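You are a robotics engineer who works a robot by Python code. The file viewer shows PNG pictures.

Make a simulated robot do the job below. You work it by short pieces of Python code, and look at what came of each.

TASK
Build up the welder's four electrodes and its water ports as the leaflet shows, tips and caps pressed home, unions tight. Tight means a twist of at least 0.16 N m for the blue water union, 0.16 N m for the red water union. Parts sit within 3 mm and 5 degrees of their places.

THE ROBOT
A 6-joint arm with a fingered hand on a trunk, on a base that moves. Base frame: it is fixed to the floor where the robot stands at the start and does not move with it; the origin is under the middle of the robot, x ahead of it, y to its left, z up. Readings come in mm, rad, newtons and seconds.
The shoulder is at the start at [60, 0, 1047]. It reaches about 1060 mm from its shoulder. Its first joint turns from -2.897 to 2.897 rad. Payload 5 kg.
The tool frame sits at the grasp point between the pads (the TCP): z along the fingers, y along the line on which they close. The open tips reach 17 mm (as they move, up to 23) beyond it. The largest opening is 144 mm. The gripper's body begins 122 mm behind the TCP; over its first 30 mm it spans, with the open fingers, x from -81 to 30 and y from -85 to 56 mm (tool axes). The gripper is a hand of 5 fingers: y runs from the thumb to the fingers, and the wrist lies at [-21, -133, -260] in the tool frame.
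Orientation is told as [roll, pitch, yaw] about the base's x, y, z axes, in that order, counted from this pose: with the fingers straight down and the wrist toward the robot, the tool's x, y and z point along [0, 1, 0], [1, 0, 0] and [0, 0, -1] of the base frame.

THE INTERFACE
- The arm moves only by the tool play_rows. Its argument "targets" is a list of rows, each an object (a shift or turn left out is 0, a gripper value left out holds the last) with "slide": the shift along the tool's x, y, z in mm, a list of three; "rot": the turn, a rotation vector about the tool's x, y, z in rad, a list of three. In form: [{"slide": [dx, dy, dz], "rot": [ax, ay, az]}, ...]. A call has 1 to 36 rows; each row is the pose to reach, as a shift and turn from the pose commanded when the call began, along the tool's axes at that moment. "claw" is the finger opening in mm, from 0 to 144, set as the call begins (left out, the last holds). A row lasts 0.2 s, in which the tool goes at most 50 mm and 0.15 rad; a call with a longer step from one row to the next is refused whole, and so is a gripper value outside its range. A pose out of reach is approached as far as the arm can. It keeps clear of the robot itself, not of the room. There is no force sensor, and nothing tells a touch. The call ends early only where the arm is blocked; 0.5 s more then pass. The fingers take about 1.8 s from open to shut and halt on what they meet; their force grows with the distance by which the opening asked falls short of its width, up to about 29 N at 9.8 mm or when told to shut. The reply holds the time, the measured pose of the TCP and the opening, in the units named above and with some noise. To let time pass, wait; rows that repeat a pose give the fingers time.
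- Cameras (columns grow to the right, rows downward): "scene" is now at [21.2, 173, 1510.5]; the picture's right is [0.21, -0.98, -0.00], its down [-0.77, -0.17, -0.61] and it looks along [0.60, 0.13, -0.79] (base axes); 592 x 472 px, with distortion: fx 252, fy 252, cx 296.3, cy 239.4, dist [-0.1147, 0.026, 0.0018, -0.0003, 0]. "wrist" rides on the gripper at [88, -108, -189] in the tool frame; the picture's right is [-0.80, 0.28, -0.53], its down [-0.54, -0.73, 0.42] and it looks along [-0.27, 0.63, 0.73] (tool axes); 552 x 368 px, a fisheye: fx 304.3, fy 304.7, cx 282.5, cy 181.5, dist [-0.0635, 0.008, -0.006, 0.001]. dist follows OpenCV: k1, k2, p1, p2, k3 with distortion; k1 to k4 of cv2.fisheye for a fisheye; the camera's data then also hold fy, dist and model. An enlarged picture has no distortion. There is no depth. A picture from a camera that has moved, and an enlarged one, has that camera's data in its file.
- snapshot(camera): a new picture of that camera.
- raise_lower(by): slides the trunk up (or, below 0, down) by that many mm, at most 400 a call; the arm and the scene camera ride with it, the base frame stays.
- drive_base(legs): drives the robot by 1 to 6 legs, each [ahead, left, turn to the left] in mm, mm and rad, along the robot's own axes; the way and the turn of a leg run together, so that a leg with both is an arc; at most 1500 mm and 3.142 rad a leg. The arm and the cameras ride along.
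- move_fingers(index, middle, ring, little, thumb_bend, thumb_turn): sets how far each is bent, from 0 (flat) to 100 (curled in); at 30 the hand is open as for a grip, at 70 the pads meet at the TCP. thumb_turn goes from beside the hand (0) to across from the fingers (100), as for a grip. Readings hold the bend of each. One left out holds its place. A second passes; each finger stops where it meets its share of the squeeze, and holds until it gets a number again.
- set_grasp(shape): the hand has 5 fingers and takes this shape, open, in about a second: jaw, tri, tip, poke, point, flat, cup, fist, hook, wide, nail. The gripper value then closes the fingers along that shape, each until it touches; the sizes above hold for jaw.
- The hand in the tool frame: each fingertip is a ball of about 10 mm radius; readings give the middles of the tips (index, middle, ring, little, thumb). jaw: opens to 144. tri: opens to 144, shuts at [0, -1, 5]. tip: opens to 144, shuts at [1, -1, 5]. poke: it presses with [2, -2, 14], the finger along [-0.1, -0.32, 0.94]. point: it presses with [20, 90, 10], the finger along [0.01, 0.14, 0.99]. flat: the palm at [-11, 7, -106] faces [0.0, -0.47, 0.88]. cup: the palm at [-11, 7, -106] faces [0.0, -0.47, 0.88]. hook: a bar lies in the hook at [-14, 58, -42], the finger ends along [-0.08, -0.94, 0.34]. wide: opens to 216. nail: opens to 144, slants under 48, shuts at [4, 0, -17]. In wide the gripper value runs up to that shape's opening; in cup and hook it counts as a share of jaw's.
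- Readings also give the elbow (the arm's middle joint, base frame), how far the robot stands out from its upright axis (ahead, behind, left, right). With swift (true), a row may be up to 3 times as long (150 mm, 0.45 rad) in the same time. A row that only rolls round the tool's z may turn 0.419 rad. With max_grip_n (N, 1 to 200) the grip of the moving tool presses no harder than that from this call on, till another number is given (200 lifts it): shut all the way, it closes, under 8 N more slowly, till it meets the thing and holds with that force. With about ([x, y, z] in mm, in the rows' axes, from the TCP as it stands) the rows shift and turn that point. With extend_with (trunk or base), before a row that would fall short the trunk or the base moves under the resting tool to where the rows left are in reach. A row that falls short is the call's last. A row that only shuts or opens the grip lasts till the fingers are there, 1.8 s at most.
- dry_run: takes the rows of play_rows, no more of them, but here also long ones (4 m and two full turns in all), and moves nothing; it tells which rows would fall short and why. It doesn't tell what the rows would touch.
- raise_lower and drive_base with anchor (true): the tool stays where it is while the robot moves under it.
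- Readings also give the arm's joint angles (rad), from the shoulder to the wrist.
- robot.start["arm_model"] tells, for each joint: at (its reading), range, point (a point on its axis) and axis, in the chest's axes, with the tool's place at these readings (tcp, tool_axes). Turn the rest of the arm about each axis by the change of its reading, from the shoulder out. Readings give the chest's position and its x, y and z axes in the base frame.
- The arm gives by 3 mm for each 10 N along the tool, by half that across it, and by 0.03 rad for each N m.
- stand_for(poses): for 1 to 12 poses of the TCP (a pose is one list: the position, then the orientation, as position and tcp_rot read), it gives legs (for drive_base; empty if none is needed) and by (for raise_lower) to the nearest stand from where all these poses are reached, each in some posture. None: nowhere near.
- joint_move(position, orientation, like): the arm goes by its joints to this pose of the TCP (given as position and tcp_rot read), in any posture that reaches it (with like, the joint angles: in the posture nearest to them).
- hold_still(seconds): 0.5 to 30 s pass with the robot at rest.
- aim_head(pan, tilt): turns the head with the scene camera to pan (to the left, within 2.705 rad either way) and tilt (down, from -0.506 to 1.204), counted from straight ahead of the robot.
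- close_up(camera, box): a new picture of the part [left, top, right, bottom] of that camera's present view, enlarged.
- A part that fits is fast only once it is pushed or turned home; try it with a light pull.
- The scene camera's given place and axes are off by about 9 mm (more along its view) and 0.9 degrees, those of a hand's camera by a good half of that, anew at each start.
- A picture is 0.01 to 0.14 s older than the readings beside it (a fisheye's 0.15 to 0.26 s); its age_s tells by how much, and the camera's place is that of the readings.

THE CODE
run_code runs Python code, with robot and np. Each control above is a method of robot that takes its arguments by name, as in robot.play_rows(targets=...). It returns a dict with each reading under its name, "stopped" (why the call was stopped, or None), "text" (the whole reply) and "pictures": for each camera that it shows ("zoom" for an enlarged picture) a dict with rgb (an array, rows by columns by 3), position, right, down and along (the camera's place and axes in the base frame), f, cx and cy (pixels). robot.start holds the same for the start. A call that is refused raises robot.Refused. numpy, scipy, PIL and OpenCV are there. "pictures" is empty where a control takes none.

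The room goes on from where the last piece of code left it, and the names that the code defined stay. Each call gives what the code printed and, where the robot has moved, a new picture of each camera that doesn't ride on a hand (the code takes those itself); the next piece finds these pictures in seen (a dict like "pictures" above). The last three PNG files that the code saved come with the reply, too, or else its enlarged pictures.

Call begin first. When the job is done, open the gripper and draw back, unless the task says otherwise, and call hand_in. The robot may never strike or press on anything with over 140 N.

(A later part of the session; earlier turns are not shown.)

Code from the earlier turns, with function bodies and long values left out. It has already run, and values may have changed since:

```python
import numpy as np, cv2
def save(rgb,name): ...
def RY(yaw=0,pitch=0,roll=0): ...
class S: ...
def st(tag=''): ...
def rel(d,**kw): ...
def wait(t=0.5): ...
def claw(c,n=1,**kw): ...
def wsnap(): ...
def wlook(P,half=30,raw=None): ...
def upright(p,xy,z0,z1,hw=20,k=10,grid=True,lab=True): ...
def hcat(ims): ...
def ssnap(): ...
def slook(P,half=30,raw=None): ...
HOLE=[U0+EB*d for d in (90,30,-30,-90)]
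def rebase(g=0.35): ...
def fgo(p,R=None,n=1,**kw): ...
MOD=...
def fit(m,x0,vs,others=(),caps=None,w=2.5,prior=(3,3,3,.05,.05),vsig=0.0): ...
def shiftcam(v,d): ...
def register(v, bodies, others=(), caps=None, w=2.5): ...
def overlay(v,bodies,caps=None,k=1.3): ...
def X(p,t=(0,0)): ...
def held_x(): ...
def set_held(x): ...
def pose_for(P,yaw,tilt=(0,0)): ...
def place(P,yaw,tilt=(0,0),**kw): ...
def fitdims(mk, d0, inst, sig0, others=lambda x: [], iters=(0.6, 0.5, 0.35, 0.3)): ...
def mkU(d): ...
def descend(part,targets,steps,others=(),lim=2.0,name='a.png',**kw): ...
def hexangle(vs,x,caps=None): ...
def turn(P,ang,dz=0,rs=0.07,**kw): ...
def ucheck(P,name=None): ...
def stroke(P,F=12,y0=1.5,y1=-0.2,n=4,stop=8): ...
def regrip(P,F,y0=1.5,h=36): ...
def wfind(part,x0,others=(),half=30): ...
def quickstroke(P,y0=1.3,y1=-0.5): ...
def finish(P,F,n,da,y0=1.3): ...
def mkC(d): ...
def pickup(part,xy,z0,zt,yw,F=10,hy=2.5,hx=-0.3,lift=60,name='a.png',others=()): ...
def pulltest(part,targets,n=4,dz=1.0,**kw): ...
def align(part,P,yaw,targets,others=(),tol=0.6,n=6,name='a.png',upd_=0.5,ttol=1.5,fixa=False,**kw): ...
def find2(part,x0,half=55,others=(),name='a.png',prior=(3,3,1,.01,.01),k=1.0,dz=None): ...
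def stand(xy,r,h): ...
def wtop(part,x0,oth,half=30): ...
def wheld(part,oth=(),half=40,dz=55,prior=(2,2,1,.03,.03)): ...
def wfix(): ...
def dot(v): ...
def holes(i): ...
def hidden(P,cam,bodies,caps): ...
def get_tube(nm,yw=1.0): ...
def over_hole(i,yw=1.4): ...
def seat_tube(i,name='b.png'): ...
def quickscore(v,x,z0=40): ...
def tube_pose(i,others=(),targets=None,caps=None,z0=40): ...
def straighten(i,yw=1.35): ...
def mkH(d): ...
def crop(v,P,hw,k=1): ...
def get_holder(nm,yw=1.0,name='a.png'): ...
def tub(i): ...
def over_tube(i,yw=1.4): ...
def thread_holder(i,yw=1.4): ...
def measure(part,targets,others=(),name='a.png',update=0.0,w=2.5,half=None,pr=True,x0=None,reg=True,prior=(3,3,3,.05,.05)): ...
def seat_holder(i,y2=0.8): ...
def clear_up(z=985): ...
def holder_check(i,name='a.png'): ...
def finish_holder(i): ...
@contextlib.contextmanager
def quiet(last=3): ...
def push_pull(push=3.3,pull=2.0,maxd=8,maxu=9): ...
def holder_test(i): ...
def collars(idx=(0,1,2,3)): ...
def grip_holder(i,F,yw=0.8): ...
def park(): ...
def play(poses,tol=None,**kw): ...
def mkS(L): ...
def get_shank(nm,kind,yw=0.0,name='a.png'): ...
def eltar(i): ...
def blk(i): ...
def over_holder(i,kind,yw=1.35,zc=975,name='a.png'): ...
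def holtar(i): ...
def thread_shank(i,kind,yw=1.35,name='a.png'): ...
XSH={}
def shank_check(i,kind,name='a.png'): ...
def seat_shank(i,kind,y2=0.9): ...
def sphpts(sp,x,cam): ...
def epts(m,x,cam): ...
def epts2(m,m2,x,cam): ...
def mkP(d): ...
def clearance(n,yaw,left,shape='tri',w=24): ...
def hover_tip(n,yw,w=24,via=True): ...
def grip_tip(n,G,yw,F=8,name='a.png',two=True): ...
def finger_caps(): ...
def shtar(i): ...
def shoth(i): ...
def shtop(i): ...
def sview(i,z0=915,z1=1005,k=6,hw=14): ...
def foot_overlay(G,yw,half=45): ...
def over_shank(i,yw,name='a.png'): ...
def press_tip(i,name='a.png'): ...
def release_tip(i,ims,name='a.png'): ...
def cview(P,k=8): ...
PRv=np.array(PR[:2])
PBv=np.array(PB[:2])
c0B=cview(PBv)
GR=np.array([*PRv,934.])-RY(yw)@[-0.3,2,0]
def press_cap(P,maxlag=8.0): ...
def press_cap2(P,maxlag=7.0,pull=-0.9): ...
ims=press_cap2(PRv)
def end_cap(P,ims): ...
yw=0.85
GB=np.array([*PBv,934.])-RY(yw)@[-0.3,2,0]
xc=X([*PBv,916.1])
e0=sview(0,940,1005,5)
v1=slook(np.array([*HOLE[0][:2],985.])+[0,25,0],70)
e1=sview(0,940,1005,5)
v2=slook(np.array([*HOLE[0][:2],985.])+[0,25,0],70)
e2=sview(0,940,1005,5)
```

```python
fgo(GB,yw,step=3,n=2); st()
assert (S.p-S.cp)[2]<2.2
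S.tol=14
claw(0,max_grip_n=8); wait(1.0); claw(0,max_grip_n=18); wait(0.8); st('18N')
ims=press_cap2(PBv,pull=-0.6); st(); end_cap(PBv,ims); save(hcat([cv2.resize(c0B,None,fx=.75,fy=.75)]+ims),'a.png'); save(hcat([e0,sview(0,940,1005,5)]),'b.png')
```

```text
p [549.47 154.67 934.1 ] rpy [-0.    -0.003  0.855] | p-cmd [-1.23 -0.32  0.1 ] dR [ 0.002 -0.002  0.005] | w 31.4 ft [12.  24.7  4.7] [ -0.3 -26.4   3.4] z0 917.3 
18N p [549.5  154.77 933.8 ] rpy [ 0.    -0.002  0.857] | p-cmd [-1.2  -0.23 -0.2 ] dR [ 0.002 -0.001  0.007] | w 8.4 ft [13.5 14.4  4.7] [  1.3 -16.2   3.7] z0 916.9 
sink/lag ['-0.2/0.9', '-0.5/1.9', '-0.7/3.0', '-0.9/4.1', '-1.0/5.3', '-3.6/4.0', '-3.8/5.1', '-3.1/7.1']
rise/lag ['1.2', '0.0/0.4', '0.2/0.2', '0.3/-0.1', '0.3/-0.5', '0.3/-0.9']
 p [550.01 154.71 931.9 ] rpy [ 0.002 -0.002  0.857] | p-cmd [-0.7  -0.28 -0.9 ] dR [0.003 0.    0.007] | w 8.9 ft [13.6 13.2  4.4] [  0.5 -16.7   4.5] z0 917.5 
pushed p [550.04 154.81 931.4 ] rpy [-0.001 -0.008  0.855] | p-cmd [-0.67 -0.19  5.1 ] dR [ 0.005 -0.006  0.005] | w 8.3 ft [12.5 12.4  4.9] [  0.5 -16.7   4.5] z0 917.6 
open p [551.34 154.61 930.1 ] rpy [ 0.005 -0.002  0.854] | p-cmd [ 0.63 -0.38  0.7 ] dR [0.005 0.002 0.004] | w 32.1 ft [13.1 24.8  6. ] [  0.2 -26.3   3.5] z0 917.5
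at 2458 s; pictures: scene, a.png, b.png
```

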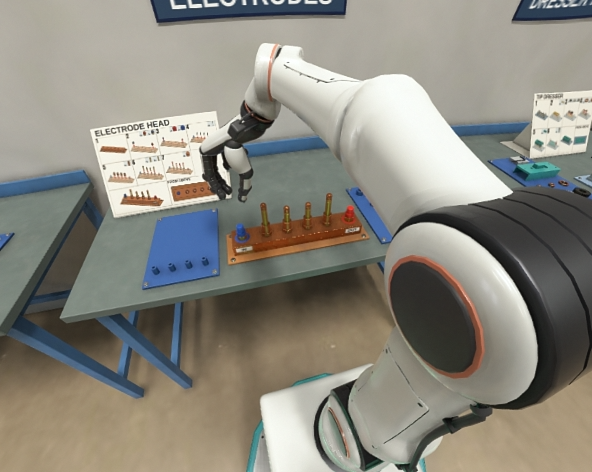

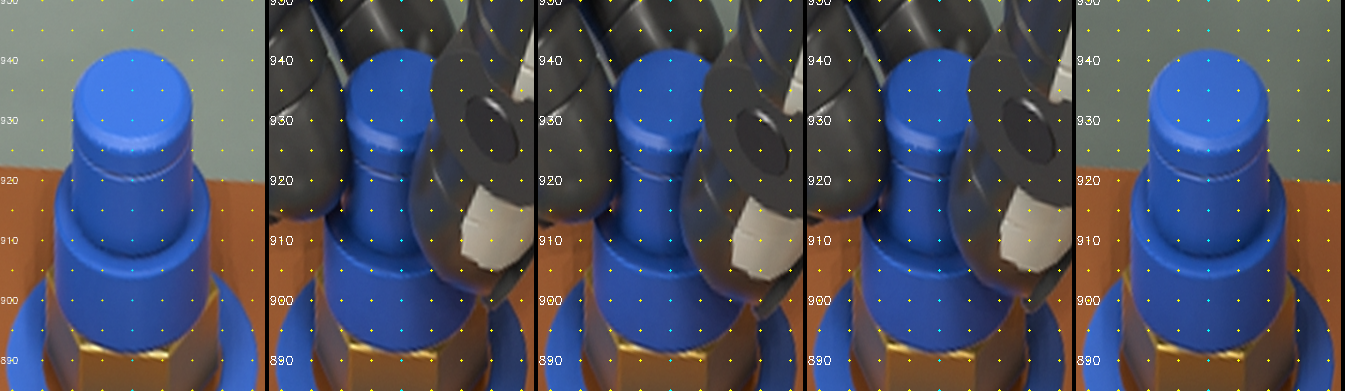

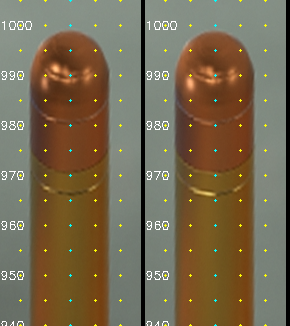

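```python
print(XSH, HOLE, list(MOD))
fgo([590,60,1050],1.3,step=12,rs=0.08); fgo([600,-10,1060],1.3,step=12)
raw=ssnap()
ims=[upright(slook(np.array([*HOLE[i][:2],945.]),66,raw),HOLE[i],875,1008,22,5) for i in range(4)]
save(hcat(ims),'a.png')
w=wsnap(); save(wlook(np.array([549,-4,930.]),170)['rgb'],'b.png')
```

```text
{1: array([548.891,  26.177, 899.853,  -0.001,  -0.008]), 2: array([547.872, -33.545, 899.686,   0.003,  -0.005]), 0: array([550.208,  86.288, 899.707,   0.   ,  -0.003]), 3: array([546.347, -93.223, 899.658,   0.004,  -0.002])} [array([550.844,  86.402, 890.5  ]), array([549.601,  26.415, 890.5  ]), array([548.358, -33.572, 890.5  ]), array([547.114, -93.559, 890.5  ])] ['union', 'port', 'cap', 'tube', 'hole', 'holder', 'short', 'long', 'tip']
at 2463 s; pictures: scene, a.png, b.png
```

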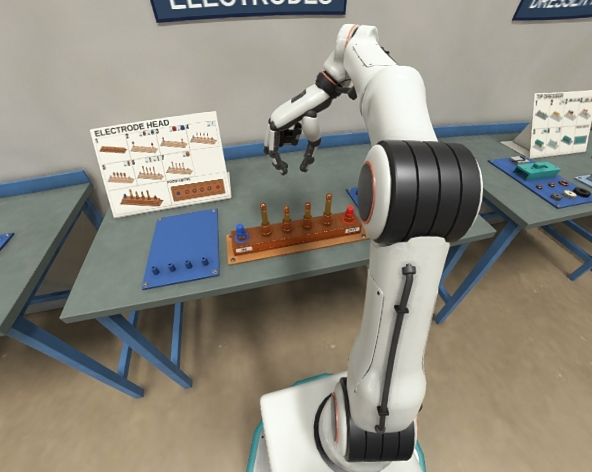

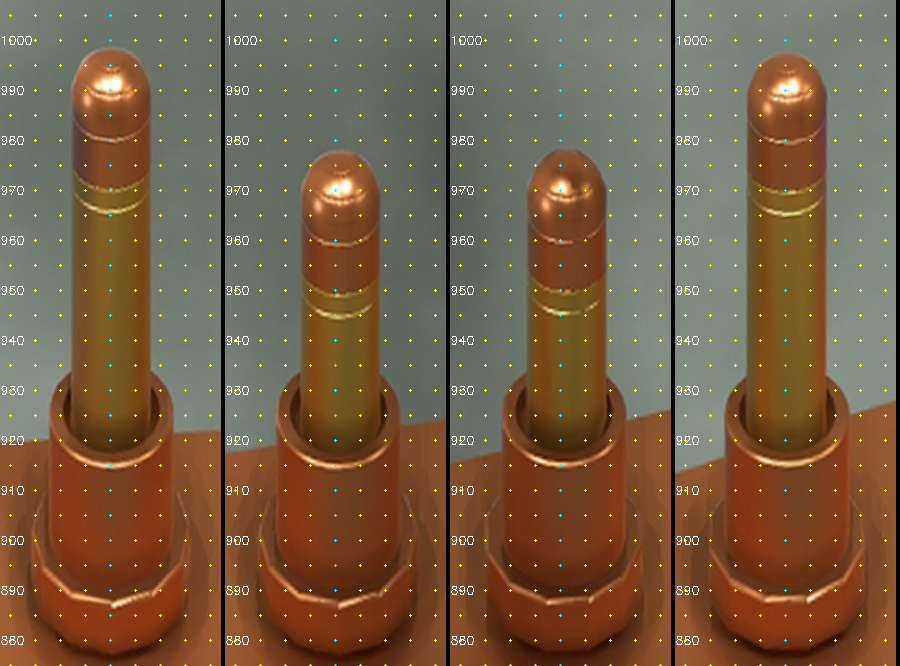

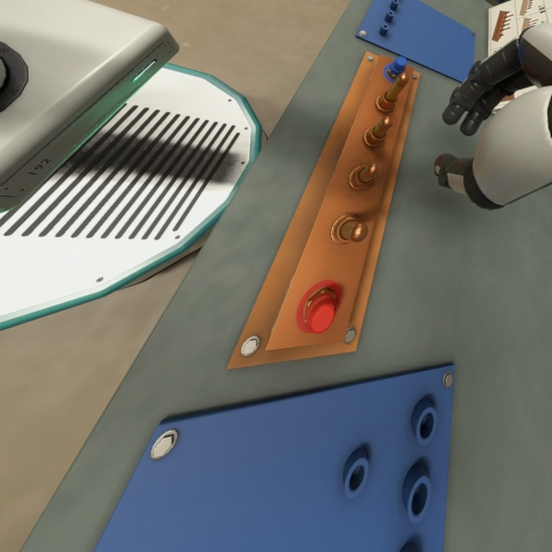

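```python
fgo([570,-150,1080],0.8,step=15,rs=0.08); fgo([490,-250,1090],0.1,step=15,rs=0.08); claw(80); wait(1.5); st()
a=robot.close_up(camera='scene',box=[84,108,240,224])['pictures']['zoom']['rgb']
b=robot.close_up(camera='scene',box=[130,170,450,300])['pictures']['zoom']['rgb']
c=robot.close_up(camera='scene',box=[105,165,235,220])['pictures']['zoom']['rgb']
save(cv2.resize(a,None,fx=2,fy=2,interpolation=cv2.INTER_CUBIC),'a.png'); save(cv2.resize(b,None,fx=2,fy=2,interpolation=cv2.INTER_CUBIC),'b.png'); save(cv2.resize(c,None,fx=2,fy=2,interpolation=cv2.INTER_CUBIC),'c.png')
```

```text
p [ 493.01 -250.16 1090.2 ] rpy [0.002 0.006 0.103] | p-cmd [ 3.01 -0.16  0.2 ] dR [0.001 0.006 0.003] | w 78.5 ft [13.2 49.3  6.1] [  0.2 -52.    4. ] z0 917.6
at 2473 s; pictures: scene, a.png, b.png, c.png
```

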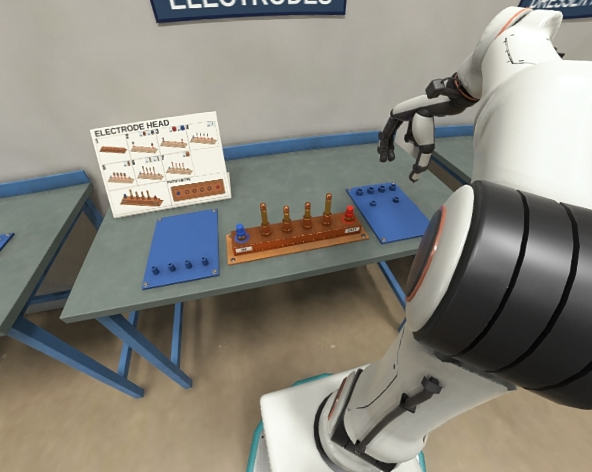

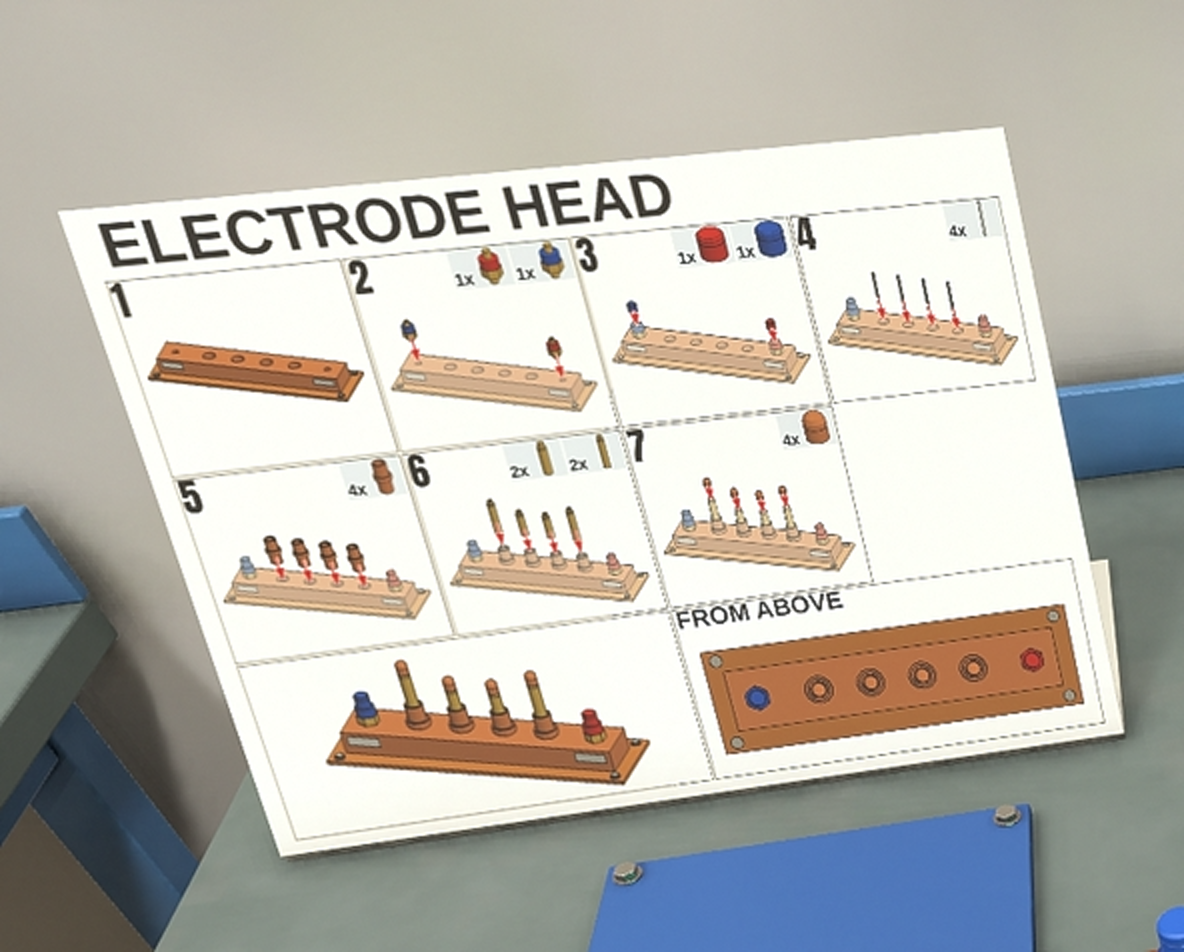

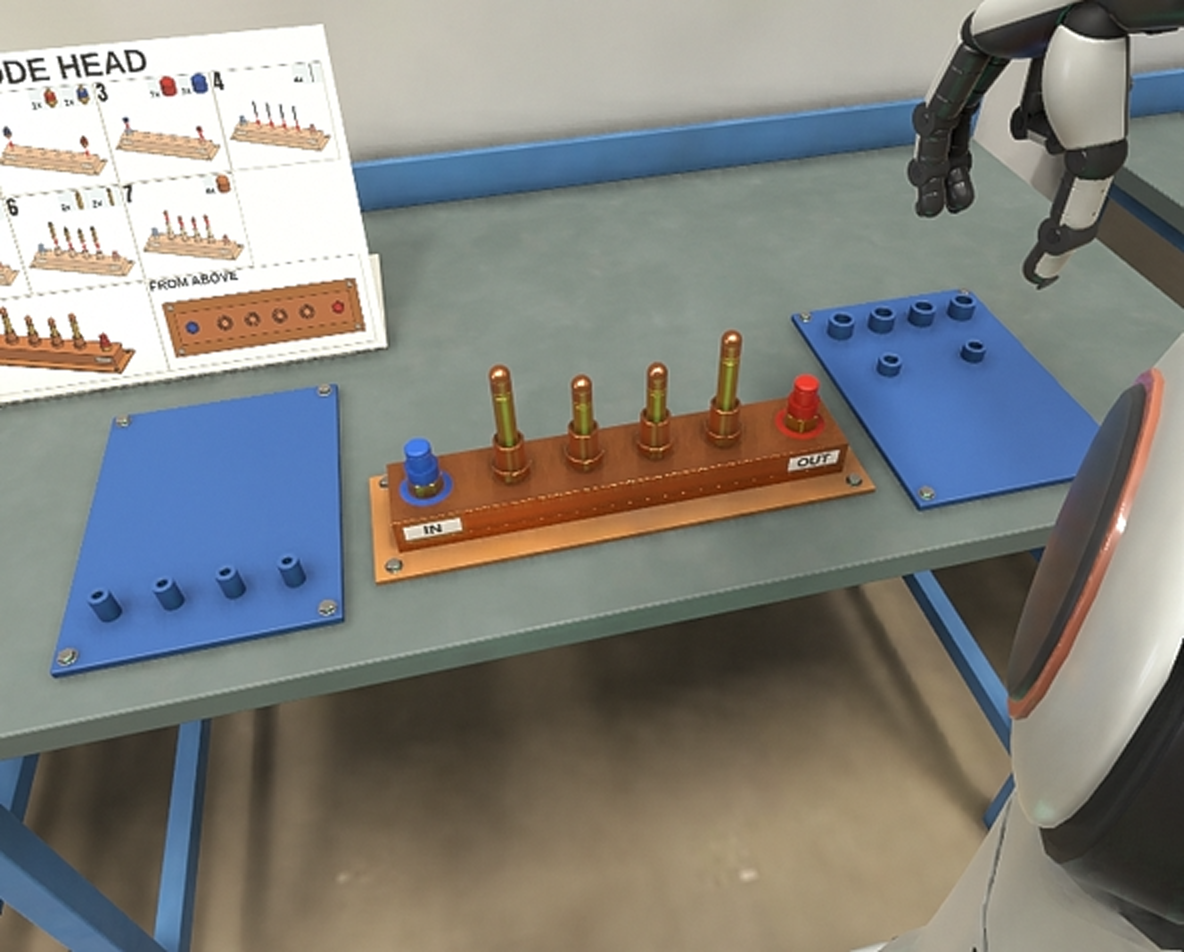

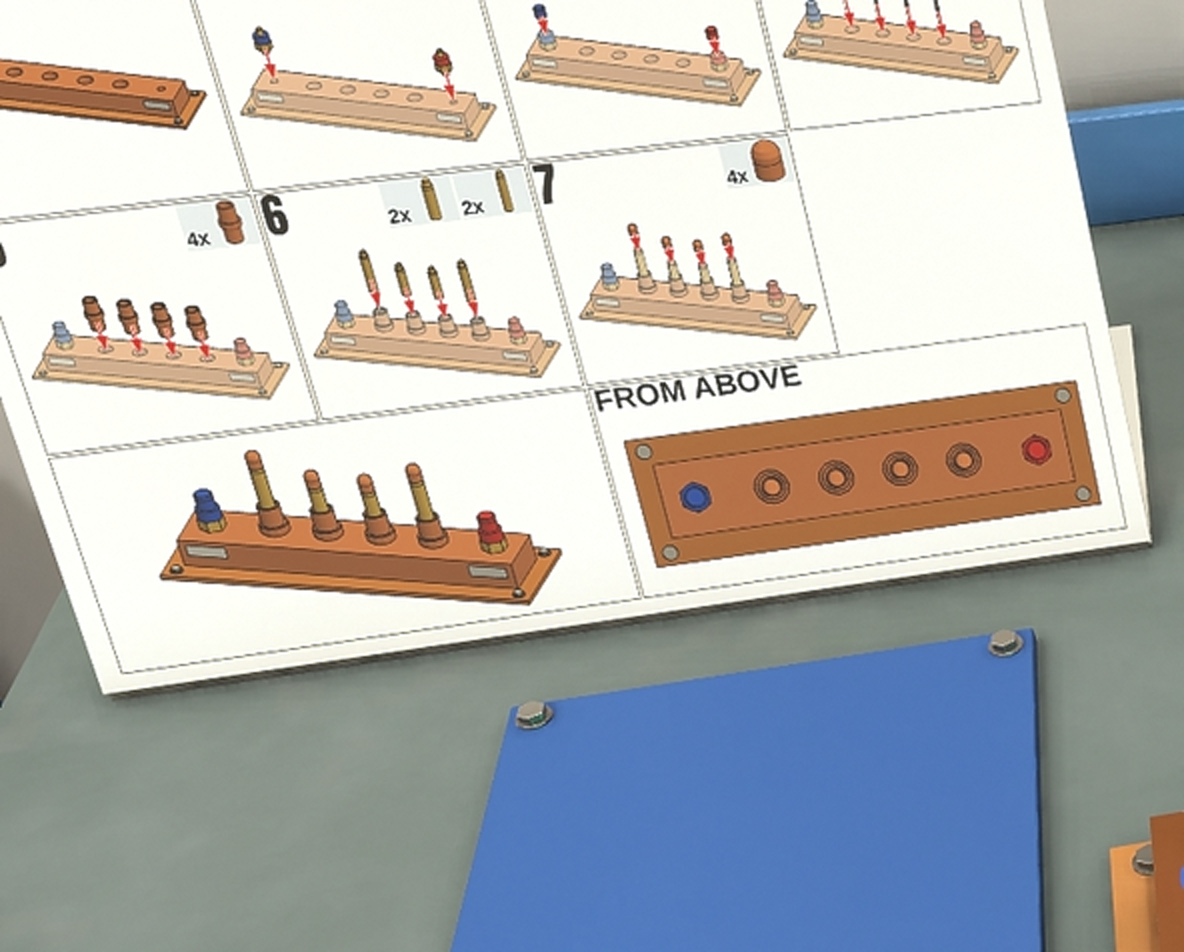

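Request:
hand_in()

```text
Handed in.
```

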